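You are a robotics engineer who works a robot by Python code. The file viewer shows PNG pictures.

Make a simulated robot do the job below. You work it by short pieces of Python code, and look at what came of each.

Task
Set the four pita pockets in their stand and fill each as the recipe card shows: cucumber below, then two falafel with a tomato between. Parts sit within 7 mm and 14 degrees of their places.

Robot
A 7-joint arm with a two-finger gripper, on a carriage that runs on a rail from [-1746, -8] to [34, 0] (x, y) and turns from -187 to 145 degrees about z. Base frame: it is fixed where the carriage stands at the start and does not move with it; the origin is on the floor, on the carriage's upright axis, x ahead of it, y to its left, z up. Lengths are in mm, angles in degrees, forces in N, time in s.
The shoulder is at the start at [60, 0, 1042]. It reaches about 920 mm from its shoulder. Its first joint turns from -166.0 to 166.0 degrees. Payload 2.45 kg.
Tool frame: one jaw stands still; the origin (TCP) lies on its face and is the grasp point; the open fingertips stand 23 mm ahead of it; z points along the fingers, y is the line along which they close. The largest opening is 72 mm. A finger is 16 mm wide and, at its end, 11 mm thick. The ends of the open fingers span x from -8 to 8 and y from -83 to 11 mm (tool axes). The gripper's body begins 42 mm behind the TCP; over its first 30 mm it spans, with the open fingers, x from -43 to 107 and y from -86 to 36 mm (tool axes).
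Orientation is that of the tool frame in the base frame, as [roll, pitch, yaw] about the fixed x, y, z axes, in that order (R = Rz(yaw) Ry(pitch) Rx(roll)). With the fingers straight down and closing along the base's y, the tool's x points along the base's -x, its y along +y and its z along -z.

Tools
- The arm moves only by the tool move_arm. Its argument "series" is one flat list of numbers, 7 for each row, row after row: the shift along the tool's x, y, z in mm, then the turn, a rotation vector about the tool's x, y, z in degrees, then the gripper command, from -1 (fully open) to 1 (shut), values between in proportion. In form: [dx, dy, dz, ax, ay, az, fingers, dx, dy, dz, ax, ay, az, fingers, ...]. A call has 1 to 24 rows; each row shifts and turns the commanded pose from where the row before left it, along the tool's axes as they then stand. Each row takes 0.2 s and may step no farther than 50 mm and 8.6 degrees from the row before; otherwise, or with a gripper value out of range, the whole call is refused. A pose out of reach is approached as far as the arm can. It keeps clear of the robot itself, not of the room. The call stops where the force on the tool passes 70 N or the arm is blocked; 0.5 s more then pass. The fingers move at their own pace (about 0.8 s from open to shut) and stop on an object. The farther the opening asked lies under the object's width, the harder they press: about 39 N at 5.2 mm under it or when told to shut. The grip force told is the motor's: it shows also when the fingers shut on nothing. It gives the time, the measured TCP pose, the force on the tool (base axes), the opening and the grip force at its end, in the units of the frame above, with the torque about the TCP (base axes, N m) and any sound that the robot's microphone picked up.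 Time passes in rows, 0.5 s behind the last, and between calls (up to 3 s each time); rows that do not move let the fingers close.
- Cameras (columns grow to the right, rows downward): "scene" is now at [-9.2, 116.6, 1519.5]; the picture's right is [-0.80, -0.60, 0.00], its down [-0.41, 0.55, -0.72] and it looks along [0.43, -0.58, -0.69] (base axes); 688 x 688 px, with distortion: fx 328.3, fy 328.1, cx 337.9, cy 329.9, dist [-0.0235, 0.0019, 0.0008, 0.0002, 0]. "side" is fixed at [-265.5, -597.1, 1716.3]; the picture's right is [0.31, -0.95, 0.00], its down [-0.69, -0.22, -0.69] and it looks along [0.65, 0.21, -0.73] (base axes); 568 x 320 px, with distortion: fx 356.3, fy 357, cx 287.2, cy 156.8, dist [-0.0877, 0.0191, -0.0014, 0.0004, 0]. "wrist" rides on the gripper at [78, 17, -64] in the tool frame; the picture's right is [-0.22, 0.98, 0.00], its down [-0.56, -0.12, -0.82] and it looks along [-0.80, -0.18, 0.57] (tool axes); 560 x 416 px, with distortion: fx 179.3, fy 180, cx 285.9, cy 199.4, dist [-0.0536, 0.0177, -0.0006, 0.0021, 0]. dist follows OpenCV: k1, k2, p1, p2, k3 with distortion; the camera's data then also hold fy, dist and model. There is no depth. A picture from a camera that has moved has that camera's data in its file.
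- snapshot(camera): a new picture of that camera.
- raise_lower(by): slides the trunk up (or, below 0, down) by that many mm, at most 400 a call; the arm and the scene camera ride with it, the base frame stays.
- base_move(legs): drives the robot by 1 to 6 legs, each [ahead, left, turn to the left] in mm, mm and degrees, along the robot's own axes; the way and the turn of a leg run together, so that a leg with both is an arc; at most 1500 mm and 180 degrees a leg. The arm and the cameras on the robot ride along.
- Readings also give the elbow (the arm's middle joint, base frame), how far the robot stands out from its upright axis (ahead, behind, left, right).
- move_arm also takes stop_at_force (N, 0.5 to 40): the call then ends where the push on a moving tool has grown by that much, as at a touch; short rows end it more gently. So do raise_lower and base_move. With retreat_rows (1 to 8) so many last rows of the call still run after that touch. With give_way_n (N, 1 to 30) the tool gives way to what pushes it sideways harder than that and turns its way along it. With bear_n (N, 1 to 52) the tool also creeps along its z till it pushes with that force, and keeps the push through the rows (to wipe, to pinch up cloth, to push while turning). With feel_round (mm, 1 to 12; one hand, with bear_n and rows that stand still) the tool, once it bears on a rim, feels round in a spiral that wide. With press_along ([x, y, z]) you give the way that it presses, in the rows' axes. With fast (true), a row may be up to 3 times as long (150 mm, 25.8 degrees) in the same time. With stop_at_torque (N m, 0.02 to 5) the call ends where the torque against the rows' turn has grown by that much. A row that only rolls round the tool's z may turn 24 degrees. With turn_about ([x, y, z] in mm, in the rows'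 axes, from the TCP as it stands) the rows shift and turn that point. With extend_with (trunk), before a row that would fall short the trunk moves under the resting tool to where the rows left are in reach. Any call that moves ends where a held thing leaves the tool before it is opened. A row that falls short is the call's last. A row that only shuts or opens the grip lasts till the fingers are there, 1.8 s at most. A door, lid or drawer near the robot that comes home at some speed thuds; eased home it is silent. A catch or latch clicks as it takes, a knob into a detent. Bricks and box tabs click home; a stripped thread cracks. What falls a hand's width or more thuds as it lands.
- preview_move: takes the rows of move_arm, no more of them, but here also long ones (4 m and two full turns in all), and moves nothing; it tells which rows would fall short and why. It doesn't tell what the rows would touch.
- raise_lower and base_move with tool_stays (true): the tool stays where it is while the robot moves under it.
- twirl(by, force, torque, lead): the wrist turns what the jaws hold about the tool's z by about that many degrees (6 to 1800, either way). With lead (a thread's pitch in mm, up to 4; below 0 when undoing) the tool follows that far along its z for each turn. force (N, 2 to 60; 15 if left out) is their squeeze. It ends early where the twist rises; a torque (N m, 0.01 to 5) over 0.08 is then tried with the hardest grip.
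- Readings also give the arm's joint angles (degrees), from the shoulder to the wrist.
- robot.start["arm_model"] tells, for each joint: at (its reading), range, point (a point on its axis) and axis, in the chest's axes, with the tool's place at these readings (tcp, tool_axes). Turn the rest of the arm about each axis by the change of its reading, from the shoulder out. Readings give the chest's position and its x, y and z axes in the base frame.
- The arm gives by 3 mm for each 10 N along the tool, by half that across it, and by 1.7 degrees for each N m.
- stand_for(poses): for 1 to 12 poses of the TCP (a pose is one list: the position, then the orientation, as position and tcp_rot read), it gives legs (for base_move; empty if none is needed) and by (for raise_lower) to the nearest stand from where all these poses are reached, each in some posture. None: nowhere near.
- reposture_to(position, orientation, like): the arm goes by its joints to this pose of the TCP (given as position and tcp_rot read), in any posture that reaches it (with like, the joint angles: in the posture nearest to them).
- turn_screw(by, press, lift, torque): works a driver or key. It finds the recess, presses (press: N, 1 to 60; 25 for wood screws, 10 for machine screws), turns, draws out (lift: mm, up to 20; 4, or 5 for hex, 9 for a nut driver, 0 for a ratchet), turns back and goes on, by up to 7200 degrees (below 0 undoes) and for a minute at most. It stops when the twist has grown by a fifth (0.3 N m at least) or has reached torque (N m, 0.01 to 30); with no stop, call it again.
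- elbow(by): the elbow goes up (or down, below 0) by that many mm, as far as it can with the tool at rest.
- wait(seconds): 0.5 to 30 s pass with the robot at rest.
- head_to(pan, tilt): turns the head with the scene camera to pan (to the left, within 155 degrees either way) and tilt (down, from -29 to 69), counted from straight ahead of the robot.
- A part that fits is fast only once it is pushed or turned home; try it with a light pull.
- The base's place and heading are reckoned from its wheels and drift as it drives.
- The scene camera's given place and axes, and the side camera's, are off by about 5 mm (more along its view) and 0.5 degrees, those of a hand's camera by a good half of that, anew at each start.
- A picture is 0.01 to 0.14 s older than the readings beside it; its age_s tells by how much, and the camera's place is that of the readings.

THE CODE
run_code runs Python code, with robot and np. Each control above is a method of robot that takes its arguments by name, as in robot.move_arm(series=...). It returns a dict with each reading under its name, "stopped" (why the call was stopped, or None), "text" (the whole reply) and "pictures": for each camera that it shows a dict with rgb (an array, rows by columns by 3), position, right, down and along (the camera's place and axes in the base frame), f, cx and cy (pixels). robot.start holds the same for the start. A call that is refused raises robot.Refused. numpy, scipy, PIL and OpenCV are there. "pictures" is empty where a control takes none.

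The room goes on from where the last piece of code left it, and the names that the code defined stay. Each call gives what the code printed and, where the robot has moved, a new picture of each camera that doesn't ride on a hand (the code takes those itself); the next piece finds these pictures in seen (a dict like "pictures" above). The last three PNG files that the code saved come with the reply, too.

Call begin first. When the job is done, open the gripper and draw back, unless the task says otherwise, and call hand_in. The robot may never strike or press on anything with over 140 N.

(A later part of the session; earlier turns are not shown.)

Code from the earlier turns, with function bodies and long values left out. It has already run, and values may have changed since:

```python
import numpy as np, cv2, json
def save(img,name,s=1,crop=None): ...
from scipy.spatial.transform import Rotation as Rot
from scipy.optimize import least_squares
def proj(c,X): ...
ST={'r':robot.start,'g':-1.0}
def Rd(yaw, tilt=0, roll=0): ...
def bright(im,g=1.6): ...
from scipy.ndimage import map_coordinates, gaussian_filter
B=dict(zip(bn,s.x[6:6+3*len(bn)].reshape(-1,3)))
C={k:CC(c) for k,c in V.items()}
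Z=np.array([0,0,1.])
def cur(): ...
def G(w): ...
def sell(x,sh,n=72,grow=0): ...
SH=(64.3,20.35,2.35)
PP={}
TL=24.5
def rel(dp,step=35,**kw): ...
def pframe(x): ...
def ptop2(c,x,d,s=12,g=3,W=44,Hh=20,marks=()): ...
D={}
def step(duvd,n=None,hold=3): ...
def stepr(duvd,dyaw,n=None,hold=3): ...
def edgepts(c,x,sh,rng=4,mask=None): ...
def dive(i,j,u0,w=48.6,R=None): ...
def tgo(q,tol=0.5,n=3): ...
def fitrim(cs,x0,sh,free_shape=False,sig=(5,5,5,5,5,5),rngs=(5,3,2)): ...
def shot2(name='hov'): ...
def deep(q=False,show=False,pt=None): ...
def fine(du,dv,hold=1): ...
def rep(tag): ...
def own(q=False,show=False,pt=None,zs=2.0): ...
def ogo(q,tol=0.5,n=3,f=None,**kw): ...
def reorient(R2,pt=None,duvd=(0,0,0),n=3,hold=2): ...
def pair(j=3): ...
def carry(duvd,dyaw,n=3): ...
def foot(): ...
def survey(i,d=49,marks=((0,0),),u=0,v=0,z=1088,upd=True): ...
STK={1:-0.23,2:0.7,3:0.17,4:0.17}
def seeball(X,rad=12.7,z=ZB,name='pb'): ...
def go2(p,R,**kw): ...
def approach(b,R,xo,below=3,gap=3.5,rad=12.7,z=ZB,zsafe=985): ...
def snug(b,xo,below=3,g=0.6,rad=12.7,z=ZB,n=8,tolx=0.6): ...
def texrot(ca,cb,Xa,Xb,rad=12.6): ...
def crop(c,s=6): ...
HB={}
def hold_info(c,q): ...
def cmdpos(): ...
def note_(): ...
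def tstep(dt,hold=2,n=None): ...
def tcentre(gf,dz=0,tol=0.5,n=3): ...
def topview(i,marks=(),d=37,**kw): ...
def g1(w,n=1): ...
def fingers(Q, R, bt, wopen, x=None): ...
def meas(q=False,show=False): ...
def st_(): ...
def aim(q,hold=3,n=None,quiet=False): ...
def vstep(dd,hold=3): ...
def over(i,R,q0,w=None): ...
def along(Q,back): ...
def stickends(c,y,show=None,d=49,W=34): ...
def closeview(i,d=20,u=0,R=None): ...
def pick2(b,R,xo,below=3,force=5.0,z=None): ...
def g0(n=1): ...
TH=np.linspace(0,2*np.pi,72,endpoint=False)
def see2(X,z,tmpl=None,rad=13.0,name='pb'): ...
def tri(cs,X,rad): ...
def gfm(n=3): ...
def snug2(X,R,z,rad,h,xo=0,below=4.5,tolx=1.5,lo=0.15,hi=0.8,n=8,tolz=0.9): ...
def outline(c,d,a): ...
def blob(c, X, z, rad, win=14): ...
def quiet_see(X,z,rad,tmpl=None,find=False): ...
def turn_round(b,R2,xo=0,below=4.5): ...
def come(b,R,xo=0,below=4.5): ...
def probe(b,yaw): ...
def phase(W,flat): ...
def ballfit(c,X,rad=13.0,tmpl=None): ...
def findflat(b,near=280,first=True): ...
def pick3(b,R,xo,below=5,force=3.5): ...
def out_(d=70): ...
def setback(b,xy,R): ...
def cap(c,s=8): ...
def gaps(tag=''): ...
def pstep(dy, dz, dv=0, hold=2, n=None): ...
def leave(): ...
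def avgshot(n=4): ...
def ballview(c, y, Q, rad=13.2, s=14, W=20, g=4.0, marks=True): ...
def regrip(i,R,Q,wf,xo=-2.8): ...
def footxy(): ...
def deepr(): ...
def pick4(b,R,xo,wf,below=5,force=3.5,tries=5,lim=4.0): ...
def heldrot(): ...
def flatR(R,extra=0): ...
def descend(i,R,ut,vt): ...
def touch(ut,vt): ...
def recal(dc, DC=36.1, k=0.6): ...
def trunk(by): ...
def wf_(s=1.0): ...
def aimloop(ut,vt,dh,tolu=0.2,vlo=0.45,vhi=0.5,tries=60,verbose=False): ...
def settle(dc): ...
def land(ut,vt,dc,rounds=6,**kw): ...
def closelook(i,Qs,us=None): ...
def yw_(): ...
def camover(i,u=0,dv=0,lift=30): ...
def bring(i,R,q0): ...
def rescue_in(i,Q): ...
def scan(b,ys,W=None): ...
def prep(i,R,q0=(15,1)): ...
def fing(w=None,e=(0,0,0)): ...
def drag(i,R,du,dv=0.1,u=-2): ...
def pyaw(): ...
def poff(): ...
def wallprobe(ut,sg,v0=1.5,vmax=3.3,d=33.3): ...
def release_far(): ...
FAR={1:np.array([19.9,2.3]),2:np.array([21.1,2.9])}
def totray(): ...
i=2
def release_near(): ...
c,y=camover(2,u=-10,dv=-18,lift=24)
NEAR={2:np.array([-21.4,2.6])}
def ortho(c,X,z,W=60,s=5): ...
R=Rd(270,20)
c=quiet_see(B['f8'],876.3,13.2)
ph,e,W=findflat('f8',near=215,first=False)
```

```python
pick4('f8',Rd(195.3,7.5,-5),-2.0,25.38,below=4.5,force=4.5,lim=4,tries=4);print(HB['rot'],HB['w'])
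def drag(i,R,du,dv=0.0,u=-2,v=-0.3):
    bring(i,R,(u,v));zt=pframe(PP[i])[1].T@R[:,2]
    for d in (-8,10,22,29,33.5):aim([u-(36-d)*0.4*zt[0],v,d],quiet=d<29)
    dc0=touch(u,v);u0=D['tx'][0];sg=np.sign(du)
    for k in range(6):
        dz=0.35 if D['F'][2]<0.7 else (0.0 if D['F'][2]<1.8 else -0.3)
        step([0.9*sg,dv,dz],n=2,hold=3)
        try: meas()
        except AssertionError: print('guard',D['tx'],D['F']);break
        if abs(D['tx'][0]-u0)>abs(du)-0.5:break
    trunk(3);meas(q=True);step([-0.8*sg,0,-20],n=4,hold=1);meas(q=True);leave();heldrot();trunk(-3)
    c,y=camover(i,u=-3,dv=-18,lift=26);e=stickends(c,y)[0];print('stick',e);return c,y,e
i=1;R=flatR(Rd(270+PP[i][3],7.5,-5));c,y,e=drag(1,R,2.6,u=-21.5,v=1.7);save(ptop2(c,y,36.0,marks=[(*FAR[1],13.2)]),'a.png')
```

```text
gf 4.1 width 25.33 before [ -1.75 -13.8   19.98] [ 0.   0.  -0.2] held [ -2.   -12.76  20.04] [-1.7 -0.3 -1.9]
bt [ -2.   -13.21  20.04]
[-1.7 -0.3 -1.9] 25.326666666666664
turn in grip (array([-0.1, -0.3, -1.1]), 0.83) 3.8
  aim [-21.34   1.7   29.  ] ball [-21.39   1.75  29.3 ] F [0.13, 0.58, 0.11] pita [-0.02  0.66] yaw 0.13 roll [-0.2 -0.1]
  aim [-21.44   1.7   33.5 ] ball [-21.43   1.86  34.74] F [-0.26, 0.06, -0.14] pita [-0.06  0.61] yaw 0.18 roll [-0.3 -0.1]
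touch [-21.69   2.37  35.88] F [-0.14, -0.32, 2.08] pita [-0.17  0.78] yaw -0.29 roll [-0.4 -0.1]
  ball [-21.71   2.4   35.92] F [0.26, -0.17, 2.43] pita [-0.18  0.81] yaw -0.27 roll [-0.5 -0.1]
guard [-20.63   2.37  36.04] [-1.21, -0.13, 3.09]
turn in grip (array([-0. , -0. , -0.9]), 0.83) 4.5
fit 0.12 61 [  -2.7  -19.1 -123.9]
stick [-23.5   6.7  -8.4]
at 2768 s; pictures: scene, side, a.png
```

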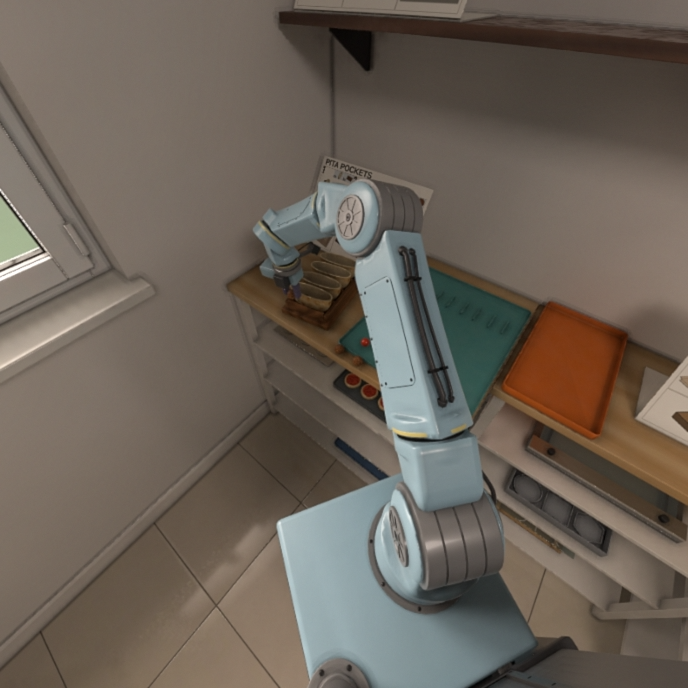

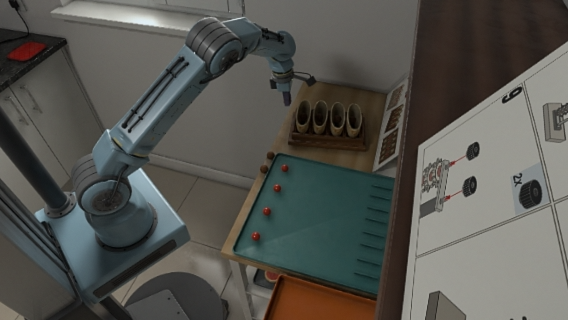

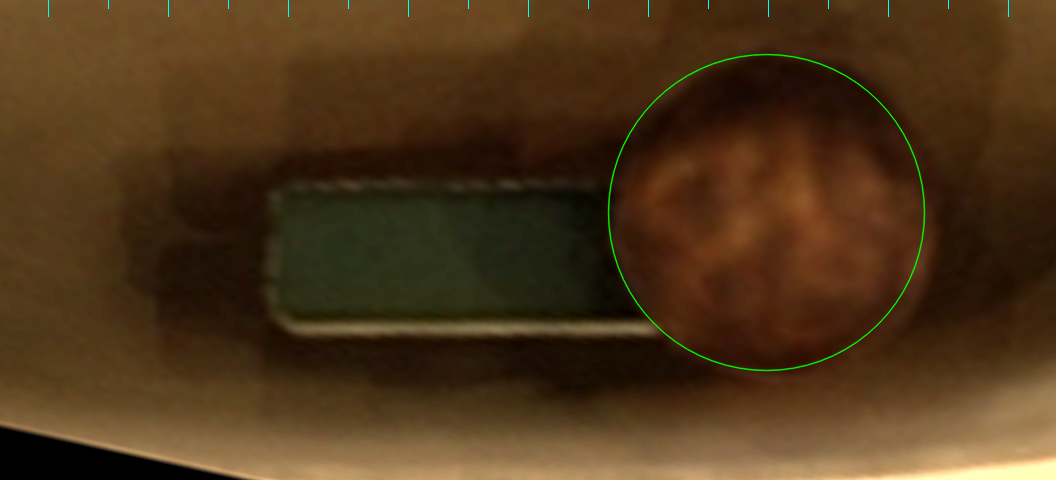

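```python
def measx(q=False,lim=4.5):
    try: meas(q=q)
    except AssertionError:
        print('  (guard)',D['tx'].round(2),st_());assert 2.9<np.linalg.norm(D['F'])<lim
def drag(i,R,du,dv=0.0,u=-2,v=-0.3,dc=35.8):
    bring(i,R,(u,v));zt=pframe(PP[i])[1].T@R[:,2]
    for d in (-8,10,22,29,33.0):aim([u-(36-d)*0.4*zt[0],v,d],quiet=d<33)
    trunk(-max(1.0,dc-D['tx'][2]+0.1));wf_(0.8);measx();u0=D['tx'][0];sg=np.sign(du)
    for k in range(7):
        dz=0.35 if D['F'][2]<0.7 else (0.0 if D['F'][2]<1.6 else -0.35)
        step([0.9*sg,dv,dz],n=2,hold=3);measx()
        if abs(D['tx'][0]-u0)>abs(du)-0.5:break
    trunk(3);meas(q=True);step([-0.8*sg,0,-20],n=4,hold=1);meas(q=True);leave();heldrot();trunk(-1)
    c,y=camover(i,u=-3,dv=-18,lift=26);e=stickends(c,y)[0];print('stick',e);return c,y,e
c,y,e=drag(1,R,2.3,u=-21.3,v=1.6);save(ptop2(c,y,36.0,marks=[(21.3,2.3,13.2)]),'a.png')
```

```text
turn in grip (array([-0. ,  0.1, -1.3]), 0.83) 4.1
  aim [-21.23   1.6   33.  ] ball [-20.66   1.94  32.7 ] F [-0.03, -0.06, -0.27] pita [0.15 0.77] yaw -0.43 roll [-0.2 -0.1]
  ball [-20.47   2.17  35.88] F [0.1, 0.19, 0.55] pita [0.02 0.67] yaw -0.44 roll [-0.2 -0.1]
  ball [-19.8    2.42  36.01] F [-1.02, -0.81, 2.28] pita [0.1  0.83] yaw -0.47 roll [-0.4 -0.1]
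  ball [-18.69   1.53  35.81] F [-0.06, 0.15, 0.86] pita [0.18 0.75] yaw -0.42 roll [-0.2 -0.1]
  ball [-17.78   1.84  35.77] F [-0.2, 0.21, -0.13] pita [0.1  0.81] yaw -0.50 roll [-0.3 -0.1]
turn in grip (array([-0.3, -0.5, -1.2]), 0.85) 4.0
fit 0.12 58 [   0.6  -18.4 -122.1]
stick [-23.2   7.4  -7.9]
at 2789 s; pictures: scene, side, a.png
```

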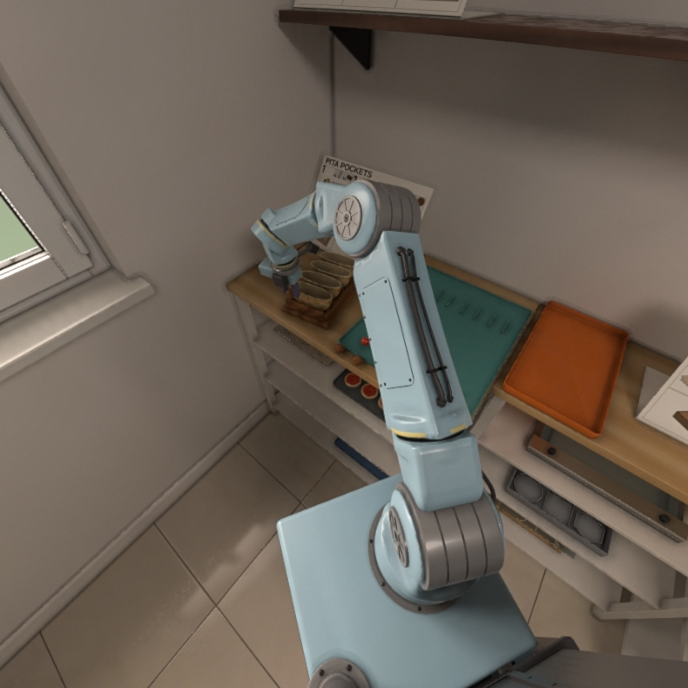

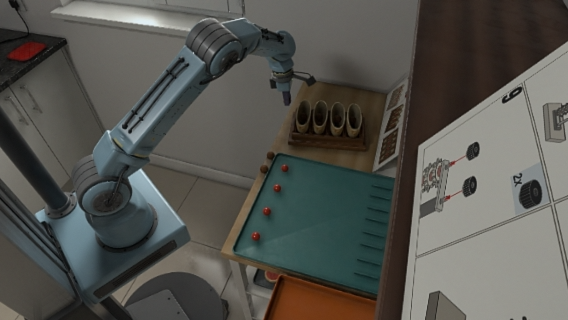

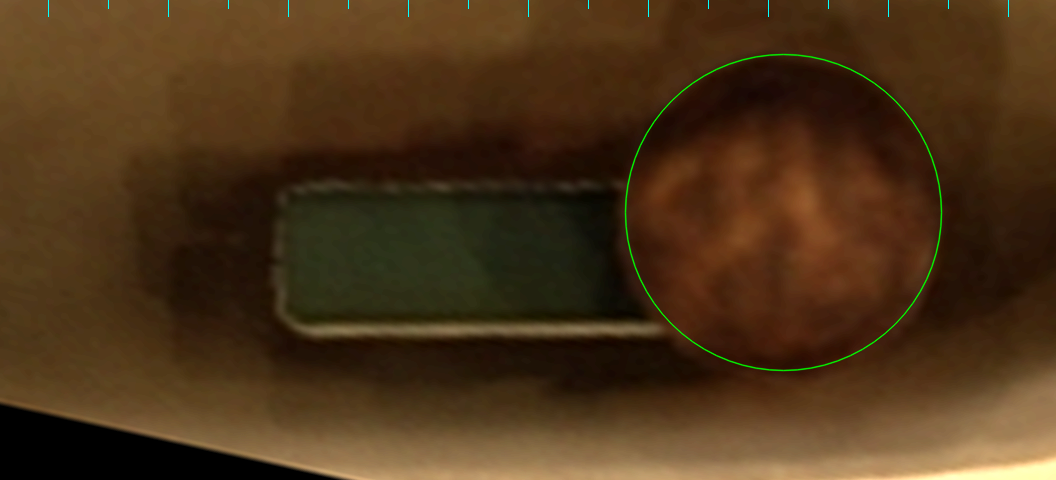

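```python
c,y,e=drag(1,R,1.9,u=-21.0,v=1.6,dc=35.95);save(ptop2(c,y,36.0,marks=[(21.3,2.1,13.2)]),'a.png')
```

```text
turn in grip (array([-0.2, -0.2, -1.2]), 0.85) 3.9
  aim [-20.93   1.6   33.  ] ball [-21.6    1.74  32.24] F [-0.27, -0.32, -0.1] pita [0.22 0.76] yaw -0.33 roll [-0.2 -0. ]
  ball [-21.49   1.68  35.77] F [-0.2, -0.29, -0.17] pita [0.19 0.77] yaw -0.40 roll [-0.3 -0. ]
  ball [-20.67   2.12  35.96] F [-0.47, -0.76, 1.78] pita [0.11 0.85] yaw -0.53 roll [-0.3 -0.1]
  ball [-20.66   2.25  35.81] F [0.03, 0.28, 0.24] pita [0.13 0.82] yaw -0.56 roll [-0.3 -0.1]
  ball [-18.5    2.62  36.06] F [-0.36, -0.67, 2.08] pita [0.22 0.99] yaw -0.47 roll [-0.5 -0.1]
turn in grip (array([-0.4,  0.5, -1.4]), 0.84) 4.5
fit 0.14 60 [  -2.6  -18.8 -123.8]
stick [-22.5   7.7  -7.4]
at 2810 s; pictures: scene, side, a.png
```

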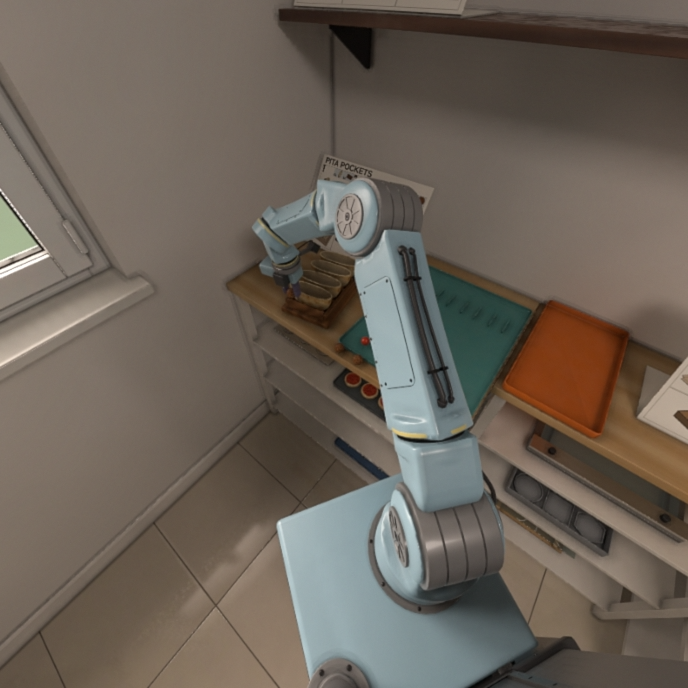

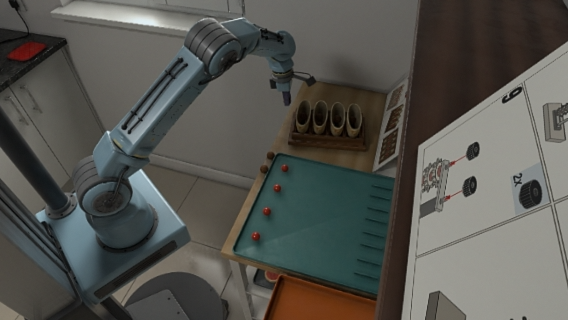

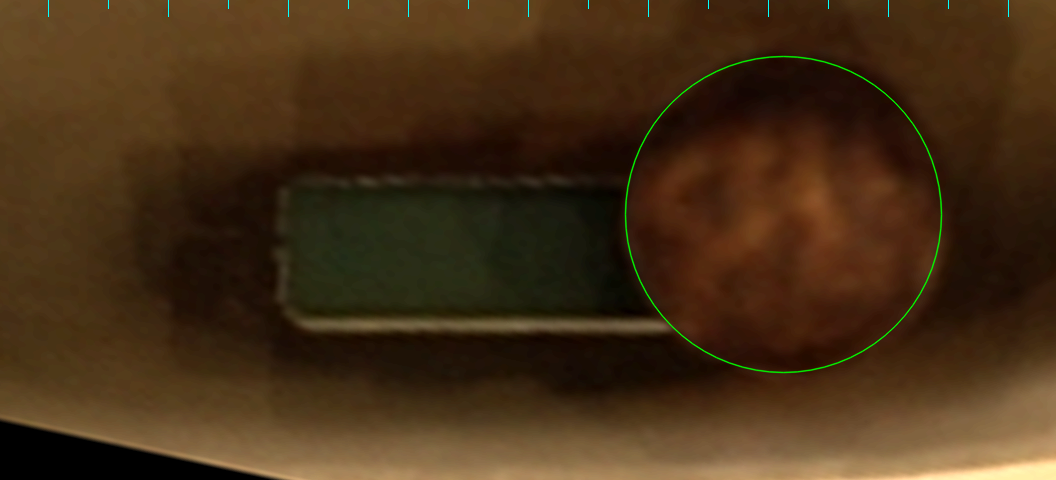

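```python
FAR[1]=np.array([21.3,2.1]);STK[1]=0.62
rt=HB['rot']+HB['rot2'];Rs=Rd(205,7.5,-5)@Rot.from_euler('x',-rt[0],degrees=True).as_matrix()
setback('f8',(340,-490),Rs)
W=scan('f8',(200,190,180,170));ph,e=phase(W,23.6);print(ph,e)
```

```text
err [1.95 0.6  0.35] [ 0.08  0.04 -0.1 ]
set down [ -1.3 -12.3  19.2] [ 339.6 -490.4  876.3] (array([0.8, 0.2, 1.3]), 0.74)
  yaw 200 width 24.94 before [ -0.3 -13.5  19.9] after [ -0.3 -12.8  19.9]
  yaw 190 width 23.77 before [ -1.  -13.8  20.2] after [ -0.9 -12.2  20.2]
  yaw 180 width 24.29 before [ -1.1 -13.1  20.1] after [ -1.2 -12.7  20.1]
  yaw 170 width 25.06 before [ -1.2 -13.5  20.1] after [ -1.3 -13.3  20.1]
7.25 0.3140155736960992
at 2849 s; pictures: scene, side
```

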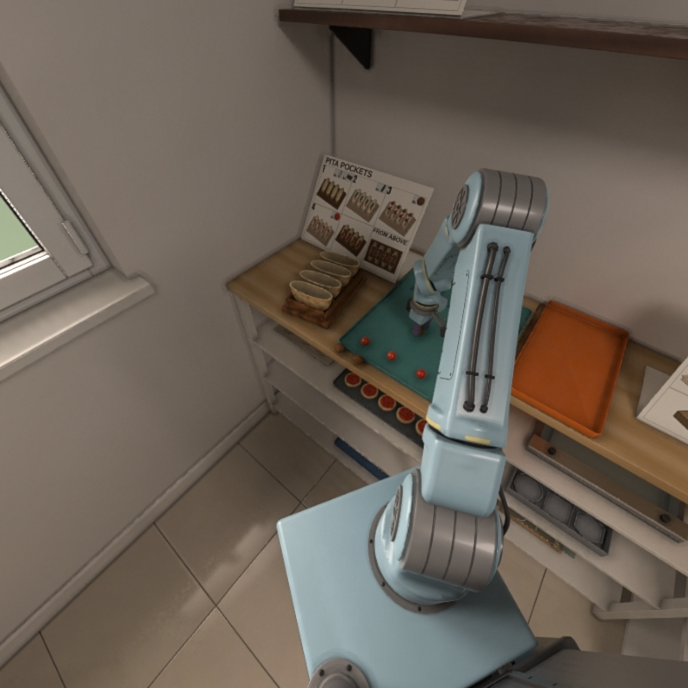

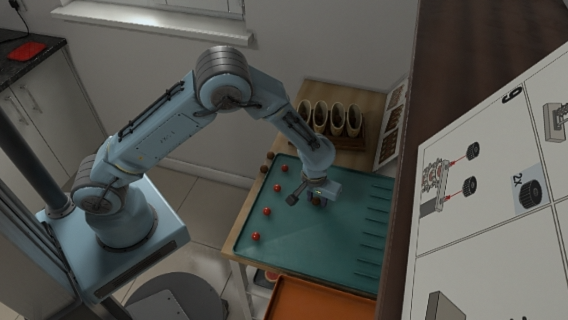

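```python
pick4('f8',Rd(210,7.5,-6),-2.0,25.35,below=4.5,force=3.5,lim=3,tries=4);print(HB['rot'],HB['w'])
i=1;R=flatR(Rd(270+PP[i][3],7.5,-6));bring(i,R,(-20,1));c,y=camover(i,u=-8,dv=-20,lift=26);e=stickends(c,y)[0];print(e)
ut=0.5*(e[0]+23.15+STK[1])-21.6;print(ut,ST['r']['trunk travel left (down, up)'])
descend(i,R,ut,1.7);vw=wallprobe(ut,1,v0=1.8,vmax=3.0);print(vw,fing(HB['w']+3.3,[0,0,3]))
```

```text
gf 3.2 width 25.32 before [ -2.42 -14.1   19.99] [ 0.4 -0.5 -0.8] held [ -2.77 -13.11  20.01] [-2.1  0.  -1.5]
bt [ -2.77 -13.33  20.01]
[-2.1  0.  -1.5] 25.315333333333335
turn in grip (array([-0. ,  0.3,  0.2]), 0.84) 3.3
fit 0.12 66 [  -8.3  -20.8 -123.6]
[-22.6    8.3   -7.15]
-21.015000000000004 [-566.0, 24.0]
turn in grip (array([ 0.1,  0.2, -0.5]), 0.86) 3.3
  aim [-20.77   1.2   27.  ] ball [-20.97   2.93  27.08] F [-0.08, -0.02, -0.34] pita [0.2  0.92] yaw -0.87 roll [-0.4 -0.1]
  aim [-20.88   1.7   31.  ] ball [-19.7    1.3   30.18] F [0.29, -0.15, 0.27] pita [0.2  0.99] yaw -0.94 roll [-0.2 -0.1]
  aim [-21.02   2.2   33.3 ] ball [-20.59   2.87  32.05] F [-0.08, 0.13, -0.52] pita [0.26 1.03] yaw -0.91 roll [-0.2 -0.1]
  aim [-21.02   2.6   33.3 ] ball [-20.42   3.01  33.26] F [-0.48, -0.04, -0.42] pita [0.09 1.28] yaw -1.79 roll [-0.1 -0.1]
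wall at [-20.42   3.01  33.26] moved 0.54
2.5539120453879223 {'fix': (2.3, [-45.1, 7.5, 39.7], 40.5), 'mov': (6.3, [19.4, 13.6, -0.6], 43.2)}
at 2880 s; pictures: scene, side
```

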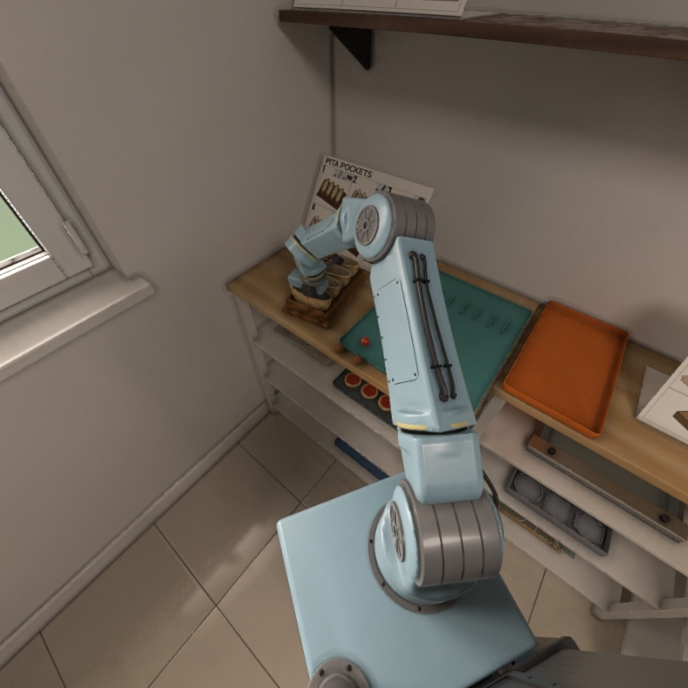

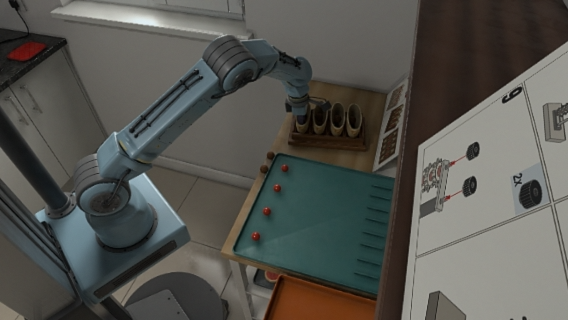

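```python
aim([ut,1.7,33.2]);land(ut,2.15,35.9,tolu=0.15,vlo=0.3,vhi=0.35);wf_(2.0);meas();print(fing(HB['w']+3.3))
```

```text
aim [-21.02   1.7   33.2 ] ball [-20.43   2.93  33.33] F [0.26, -0.3, -0.27] pita [0.05 1.28] yaw -1.78 roll [-0.1 -0.1]
  jumped [-21.37   2.02  34.76]
down after 4 [-21.08   2.35  36.43] F [-0.07, -0.09, 0.99] pita [0.13 1.38] yaw -1.84 roll [-0.1 -0.2]
  ball [-21.09   2.38  36.43] F [-0.02, 0.17, 1.02] pita [0.17 1.35] yaw -1.85 roll [-0.2 -0.1]
{'fix': (1.6, [-45.6, -8.9, 37.9], 40.7), 'mov': (7.2, [18.6, 12.8, -0.6], 43.2)}
at 2900 s; pictures: scene, side
```

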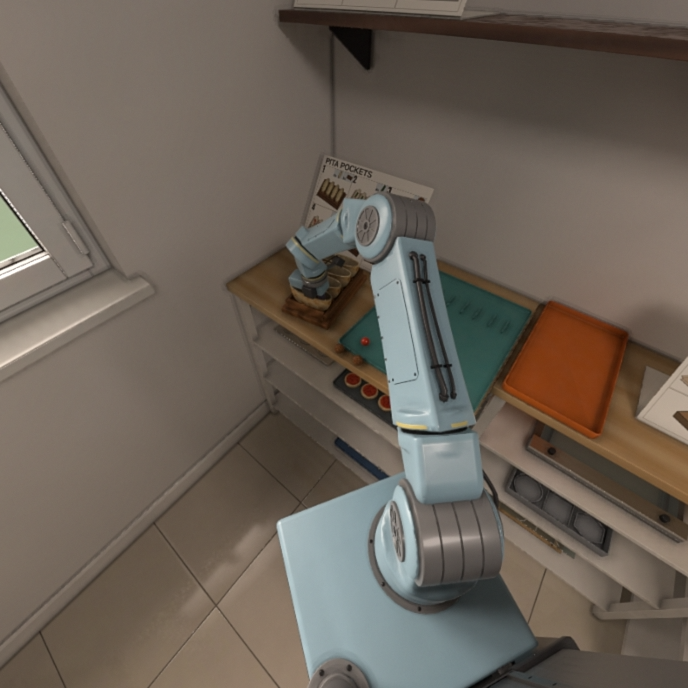

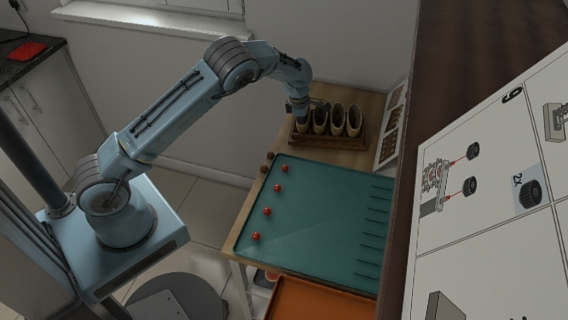

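```python
release_near()
c,y=camover(1,u=-8,dv=-18,lift=24);save(ptop2(c,y,36.0,marks=[(*FAR[1],13.2),(-20.9,2.4,13.2)]),'a.png');print(ST['r']['trunk travel left (down, up)'])
```

```text
open gap fixed 0.05 moving 3.25  x 0.00 z -0.01 F [0.21, -0.12, 0.35] pita [0.18 1.34] yaw -1.88 roll [-0.2 -0.1]
  away gap fixed 1.49 moving 1.81  x 0.38 z 0.06 F [-0.31, 0.06, 0.14] pita [0.21 1.27] yaw -1.70 roll [-0.4  0. ]
{'fix': (1.2, [-47.2, 7.4, 39.9], 40.6), 'mov': (7.0, [17.1, 13.1, -0.7], 43.1)}
  lift gap fixed 1.69 moving 1.61  x -0.15 z 4.30 F [0, 0, 0] pita [0.18 1.35] yaw -1.83 roll [-0.3 -0.1]
  lift gap fixed 2.12 moving 1.18  x -1.19 z 13.37 F [0, 0, 0] pita [0.21 1.32] yaw -1.78 roll [-0.4 -0.1]
  up gap fixed 1.98 moving 1.32  x -2.11 z 26.03 F [0, 0, 0] pita [0.11 1.32] yaw -1.81 roll [-0.5 -0.1]
  up gap fixed 3.14 moving 0.16  x -6.04 z 48.83 F [0, 0, 0] pita [0.2  1.31] yaw -1.74 roll [-0.3 -0.1]
fit 0.12 58 [  -5.7  -16.8 -120.7]
[-579.0, 11.0]
at 2909 s; pictures: scene, side, a.png
```

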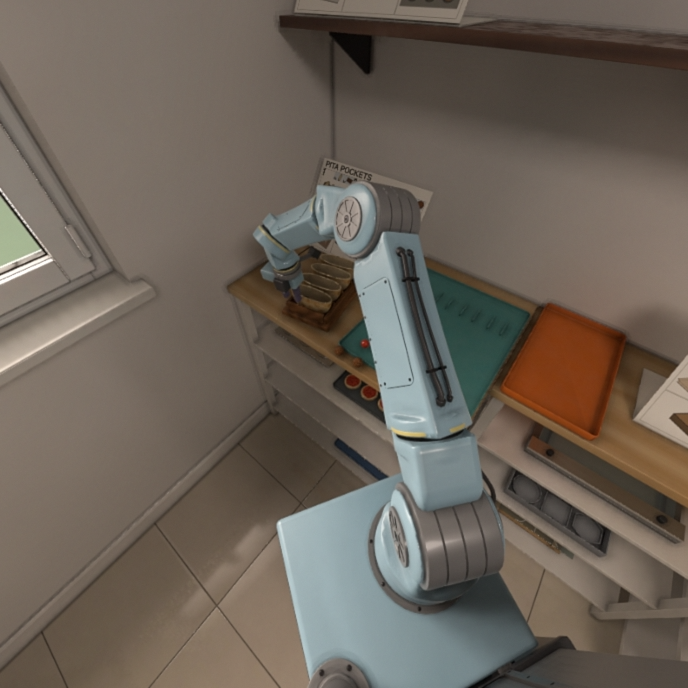

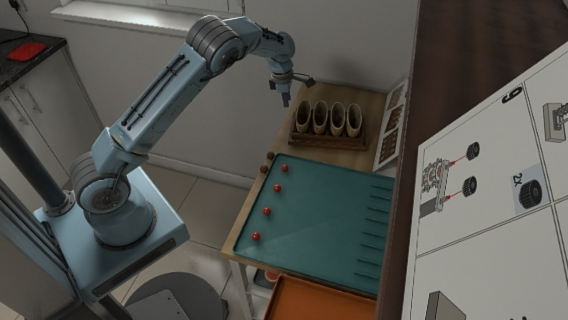

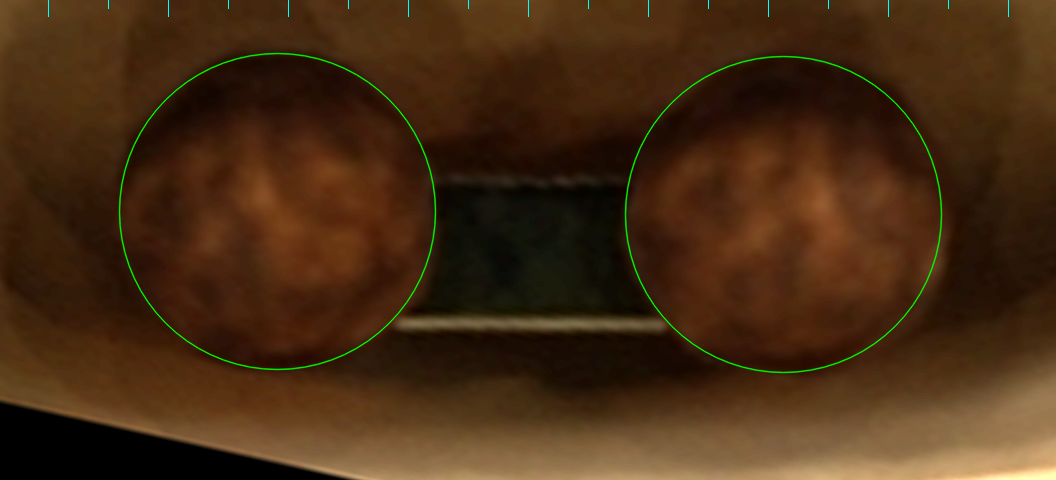

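```python
NEAR[1]=np.array([-20.9,2.4]);FAR[1]=np.array([21.4,2.1]);trunk(-13);totray()
R=Rd(270);bt=np.array([0,-16.5,TL-4.0]);X=B['f2'];go2(X-R@bt+[0,0,90],R,w=33);go2(X-R@bt+[0,0,22],R)
c=shot2('s');im=cv2.resize(bright(c['rgb'],1.3)[90:210,220:340],None,fx=6,fy=6,interpolation=cv2.INTER_CUBIC)
def ring(c,X,rad=13.2):
    o=np.array(c['position']);d=X-o;d/=np.linalg.norm(d);e1=np.cross(d,[0,0,1.]);e1/=np.linalg.norm(e1);e2=np.cross(d,e1);a=np.linspace(0,2*np.pi,48,endpoint=False);return proj(c,X+rad*(np.cos(a)[:,None]*e1+np.sin(a)[:,None]*e2))
for q in ring(c,X):cv2.circle(im,(int((q[0]-220+.5)*6),int((q[1]-90+.5)*6)),1,(0,255,255),-1)
save(im,'a.png')
```

```text
at 2915 s; pictures: scene, side, a.png
```

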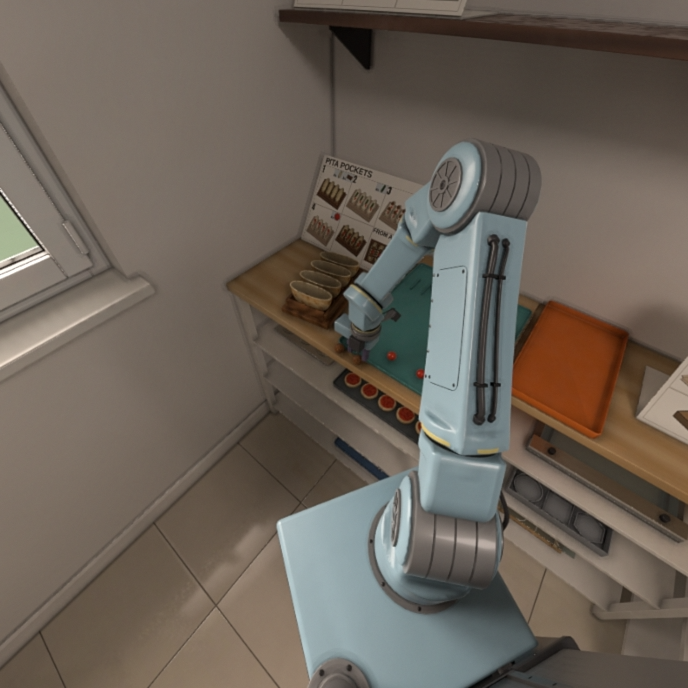

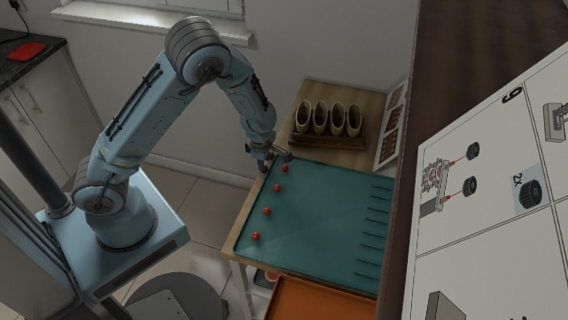

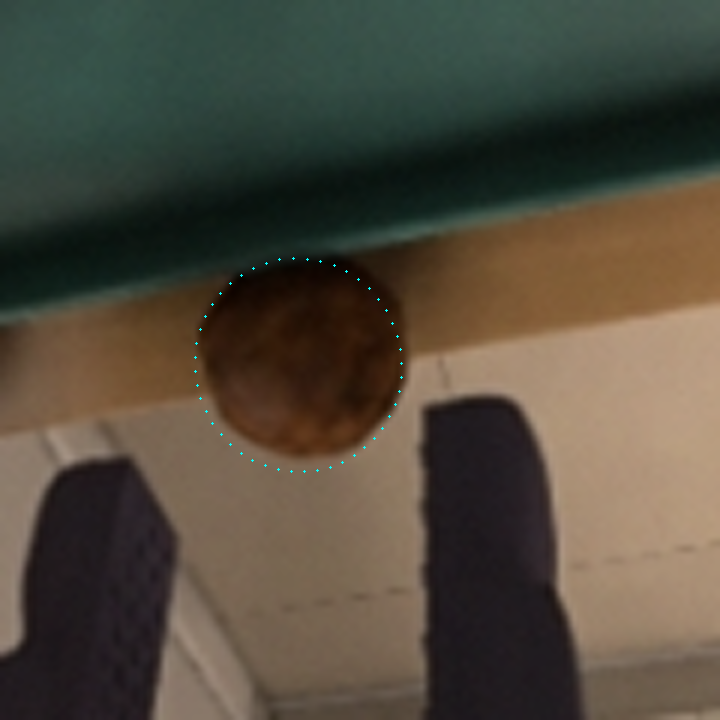

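```python
def lumfit(c,X,rad=13.2):
    o=np.array(c['position']);d=np.array(X,float)-o;L=np.linalg.norm(d);d/=L;g=gaussian_filter(c['rgb'][...,1].astype(float),0.6);aa=np.linspace(0.72,1.28,81)*rad/L
    for it in range(4):
        e1=np.array(c['right'])-d*(d@c['right']);e1/=np.linalg.norm(e1);e2=np.cross(d,e1);A=[];r=[]
        for th in TH:
            v=map_coordinates(g,proj(c,o+100*(np.cos(aa)[:,None]*d+np.sin(aa)[:,None]*(np.cos(th)*e1+np.sin(th)*e2))).T[::-1],order=1,mode='nearest')
            if v[-14:].min()-v[:14].mean()<18:continue
            j=np.argmax(np.gradient(v));A.append([np.cos(th),np.sin(th),1]);r.append(aa[j]*L)
        A=np.array(A);r=np.array(r);s=least_squares(lambda x:np.r_[A@x-r,(x[2]-rad+0.2)*2],[0,0,rad],loss='soft_l1',f_scale=0.3);d=d+(s.x[0]*e1+s.x[1]*e2)/L;d/=np.linalg.norm(d)
    return o,d,s.x[2],len(r),1.48*np.median(np.abs(s.fun))
def tri2(rs):
    A=sum(np.eye(3)-np.outer(d,d) for o,d in rs);return np.linalg.solve(A,sum((np.eye(3)-np.outer(d,d))@o for o,d in rs))
f0=lumfit(C['L0'],X);f1_=lumfit(c,X);Y=tri2([f0[:2],f1_[:2]]);print(f0[2:],f1_[2:],Y)
def lsee(X,z):
    c=shot2('pb');o,d,r0,n,e=lumfit(c,X);Y=o+d*(z-o[2])/d[2];p,R=c['tcp'];c['Y']=Y;c['q']=R.T@(Y-p);print('  q',c['q'].round(2),round(r0,2),n,round(e,2));assert n>15 and e<0.6;return c
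zs=float(np.clip(Y[2],872.5,874.5));c=lsee(X,zs);X=c['Y'];go2(X-R@bt+[0,0,8],R,step=5);c=lsee(X,zs);X=c['Y'];go2(X-R@bt,R,step=3);c=lsee(X,zs);X=c['Y']
im=crop(c)
for q in ring(c,X):cv2.circle(im,(int((q[0]-235+.5)*6),int((q[1]-125+.5)*6)),1,(0,255,255),-1)
save(im,'a.png')
```

```text
(np.float64(14.17322405869437), 28, np.float64(0.6154006303828159)) (np.float64(13.165744143631406), 56, np.float64(0.3276164483080764)) [ 413.24 -301.85  872.55]
  q [  0.34 -15.91  45.03] 13.19 55 0.35
  q [ -0.92 -15.74  28.19] 13.2 49 0.26
  q [  1.43 -15.21  20.46] 13.11 33 0.17
at 2917 s; pictures: scene, side, a.png
```

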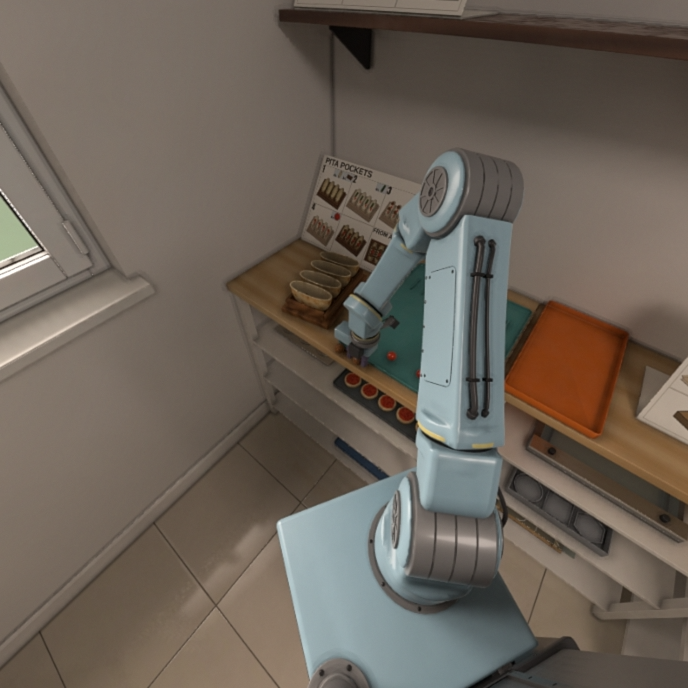

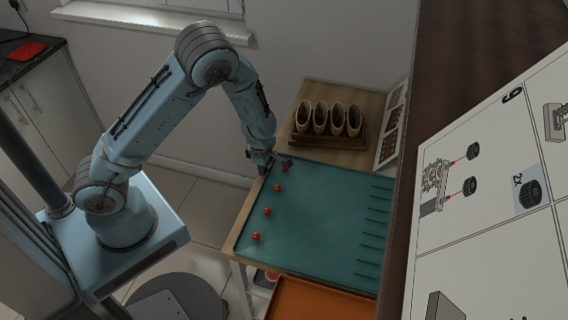

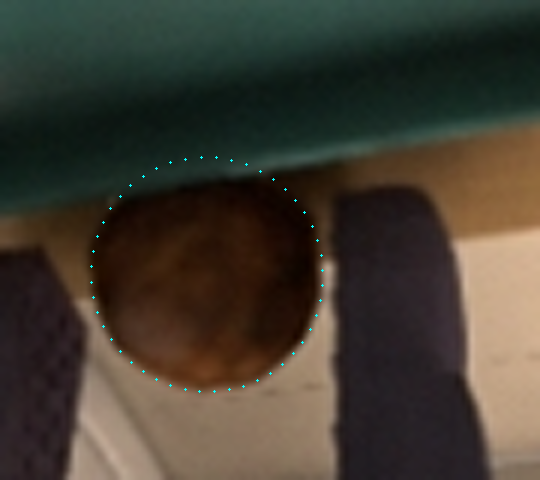

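```python
def strip_pick(b,X,zs,xy):
    R=cur()[1]
    for k in range(6):
        c=lsee(X,zs);X=c['Y'];g=-c['q'][1]-13.0
        if 0.1<g<1.0:break
        go2(cur()[0]+R@[0.5*c['q'][0],-(g-0.6)*0.85,0],R,step=1.5)
    ST['g']=G(23.3);g0(4);gf=gfm(4);w=23.3+gf/7.5;print('gf',gf,w);assert gf>2.5
    HB.update(bt=np.array([c['q'][0],-(w/2+0.6),c['q'][2]]),w=w,b=b)
    rel(4*Z,step=2,q=True);rel([0,-1,12],step=5,q=True);print(ST['r']['width'],ST['r']['grasp_force']);rel([0,-25,30],q=True)
    setback(b,xy,Rd(270))
strip_pick('f2',X,zs,(400,-480))
```

```text
q [  1.66 -15.14  20.46] 13.1 31 0.15
  q [  0.24 -13.06  20.5 ] 12.98 35 0.2
  q [  0.62 -13.98  20.96] 13.06 38 0.21
gf 13.6 25.113333333333333
24.6 13.9
set down [  0.3 -12.2  20.5] [ 399.5 -478.4  876.3] (array([0.3, 0.3, 2. ]), 0.86)
at 2937 s; pictures: scene, side
```

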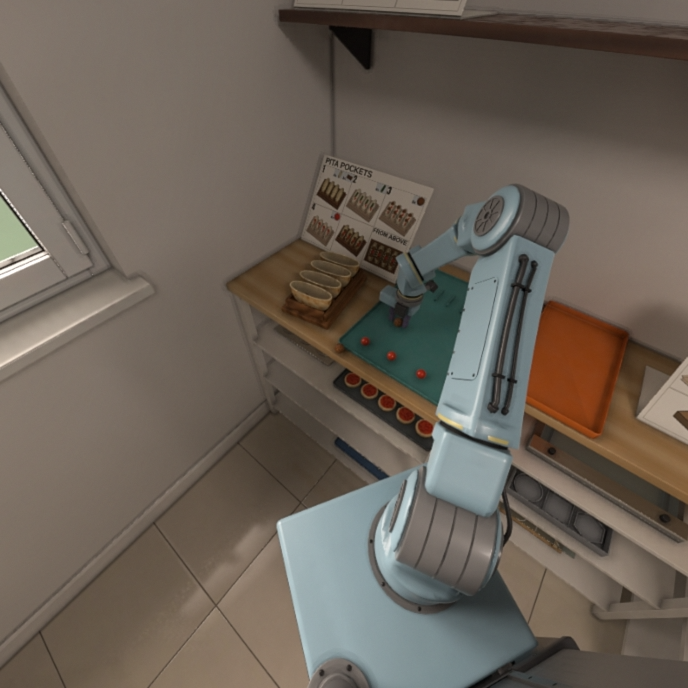

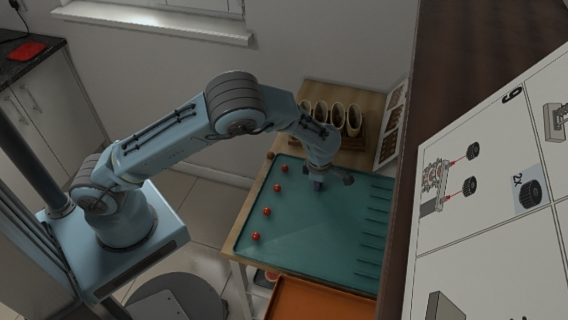

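```python
P_=np.array(sell(PP[1],SH,grow=4.4));print('pita 1 nearest x',P_[:,0].min().round(1),'rim z',P_[:,2].mean().round(1),'hand body reaches x',474-16.5+86)
R=Rd(270);rel(60*Z,q=True);X=np.array([473.5,-301.5,zs]);bt=np.array([0,-16.5,TL-4.0]);go2(X-R@bt+[-10,0,90],R,w=33);go2(X-R@bt+[0,0,60],R)
c=shot2('s');save(bright(c['rgb'],1.3),'w.png',1.5)
```

```text
pita 1 nearest x 563.2 rim z 944.6 hand body reaches x 543.5
at 2941 s; pictures: scene, side, w.png
```

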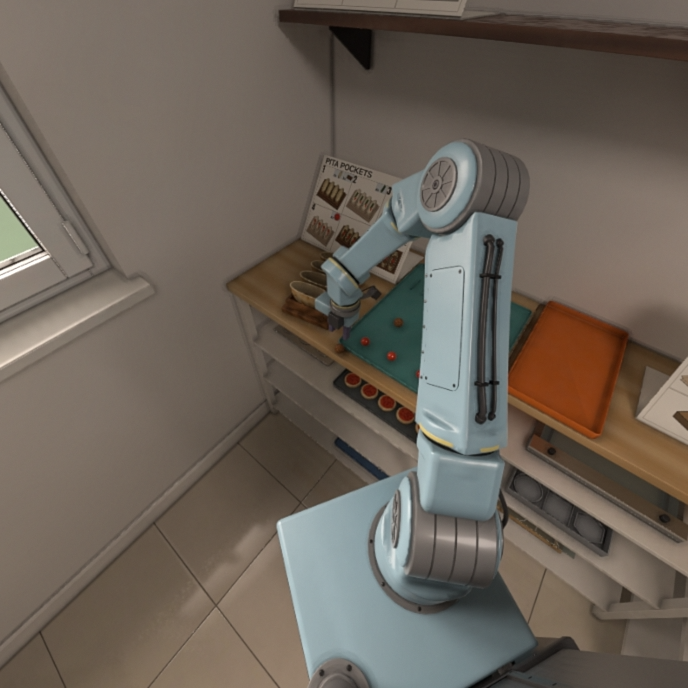

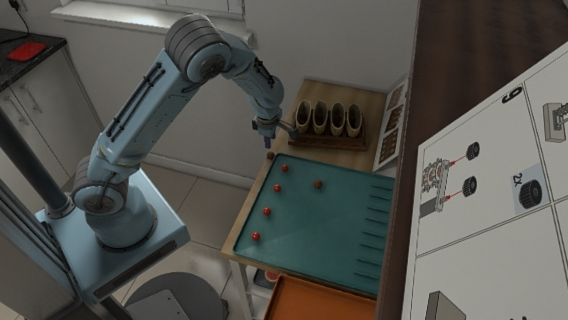

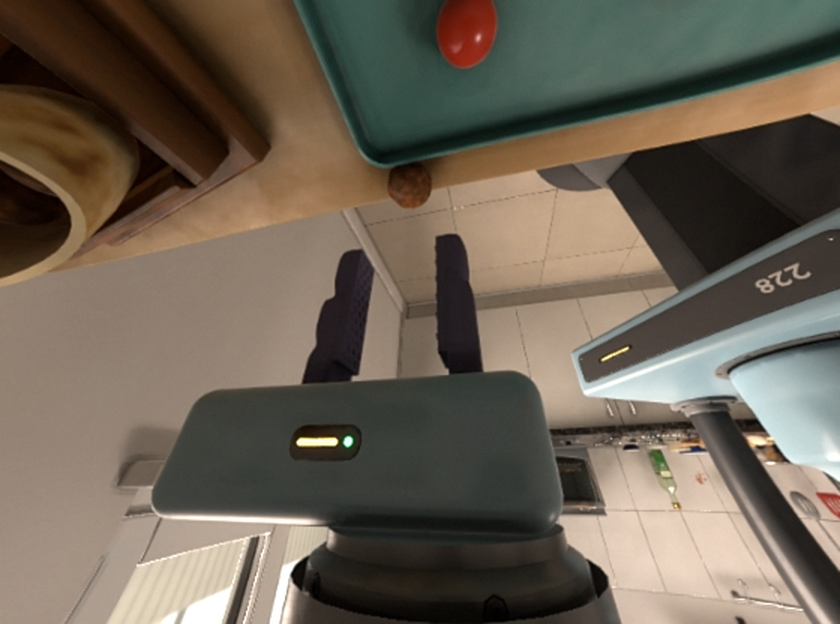

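```python
go2(X-R@bt+[0,0,24],R,step=10);c=lsee(X,zs);X=c['Y'];c=lsee(X,zs);X=c['Y'];go2(X-R@bt+[0,0,8],R,step=5);c=lsee(X,zs);X=c['Y'];go2(X-R@bt,R,step=3);c=lsee(X,zs);X=c['Y']
assert abs(c['q'][0])<2.5
strip_pick('f1',X,zs,(310,-500))
```

```text
q [ -0.72 -15.6   44.38] 13.3 55 0.26
  q [ -0.68 -15.59  44.38] 13.34 50 0.21
  q [  0.93 -15.54  28.28] 13.29 46 0.27
  q [ -1.05 -17.17  20.41] 13.09 33 0.19
  q [ -1.23 -17.16  20.41] 13.08 32 0.24
  q [  0.51 -14.37  20.14] 13.07 33 0.22
  q [ -0.7  -14.09  20.16] 13.08 32 0.2
  q [ -0.46 -13.38  20.13] 13.22 37 0.2
gf 4.125 23.85
23.9 4.3
set down [ -1.3 -12.3  20.6] [ 309.6 -499.   876.3] (array([1.9, 0. , 2.4]), 0.83)
at 2964 s; pictures: scene, side
```

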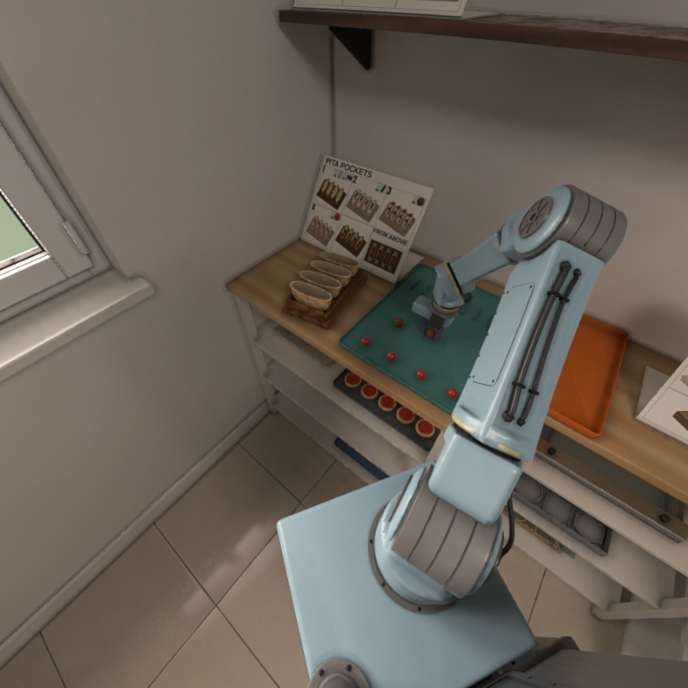

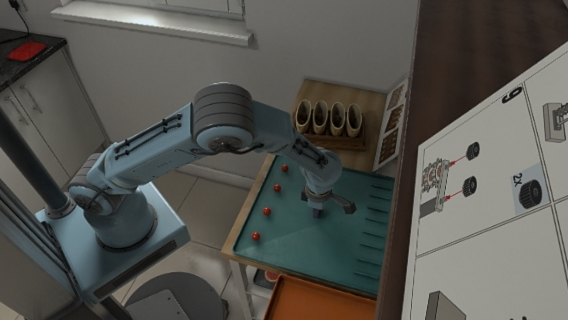

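```python
W=scan('f1',(232,222,212,202));ph,e=phase(W,23.6);yf=ph+45*np.round((222-ph)/45);print(yf,e)
```

```text
yaw 232 width 24.03 before [  0.  -13.5  19.8] after [  0.3 -12.8  19.8]
  yaw 222 width 24.08 before [  0.2 -13.9  19.8] after [  0.1 -12.8  19.8]
  yaw 212 width 24.55 before [  0.1 -13.1  19.9] after [  0.  -13.2  19.9]
  yaw 202 width 24.83 before [ -0.3 -13.5  20. ] after [  0.  -13.   19.9]
226.0 0.5576872201371262
at 2991 s; pictures: scene, side
```

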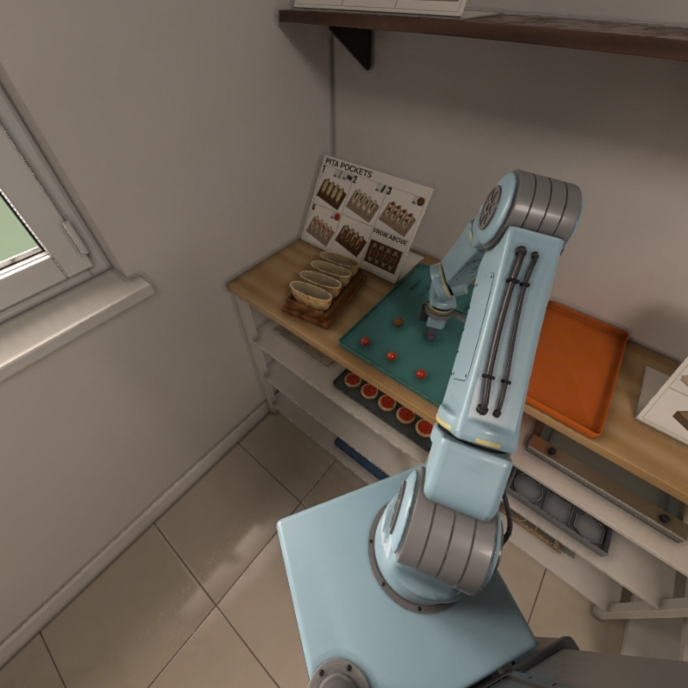

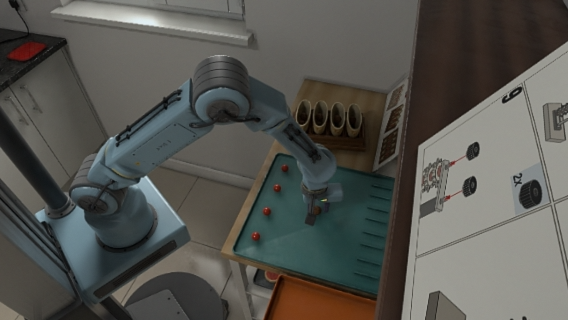

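```python
W=scan('f1',(228,243,255,268,280),W)
```

```text
yaw 228 width 24.11 before [  0.4 -13.7  19.8] after [  0.6 -12.6  19.8]
  yaw 243 width 25.04 before [  1.4 -13.5  19.6] after [  1.3 -13.4  19.6]
  yaw 255 width 25.05 before [  0.9 -13.6  20. ] after [  1.1 -13.2  19.9]
  yaw 268 width 23.76 before [ -0.7 -13.8  20. ] after [ -1.5 -12.9  20. ]
  yaw 280 width 24.53 before [  1.3 -13.2  20.1] after [  1.2 -13.2  20.1]
at 3026 s; pictures: scene, side
```

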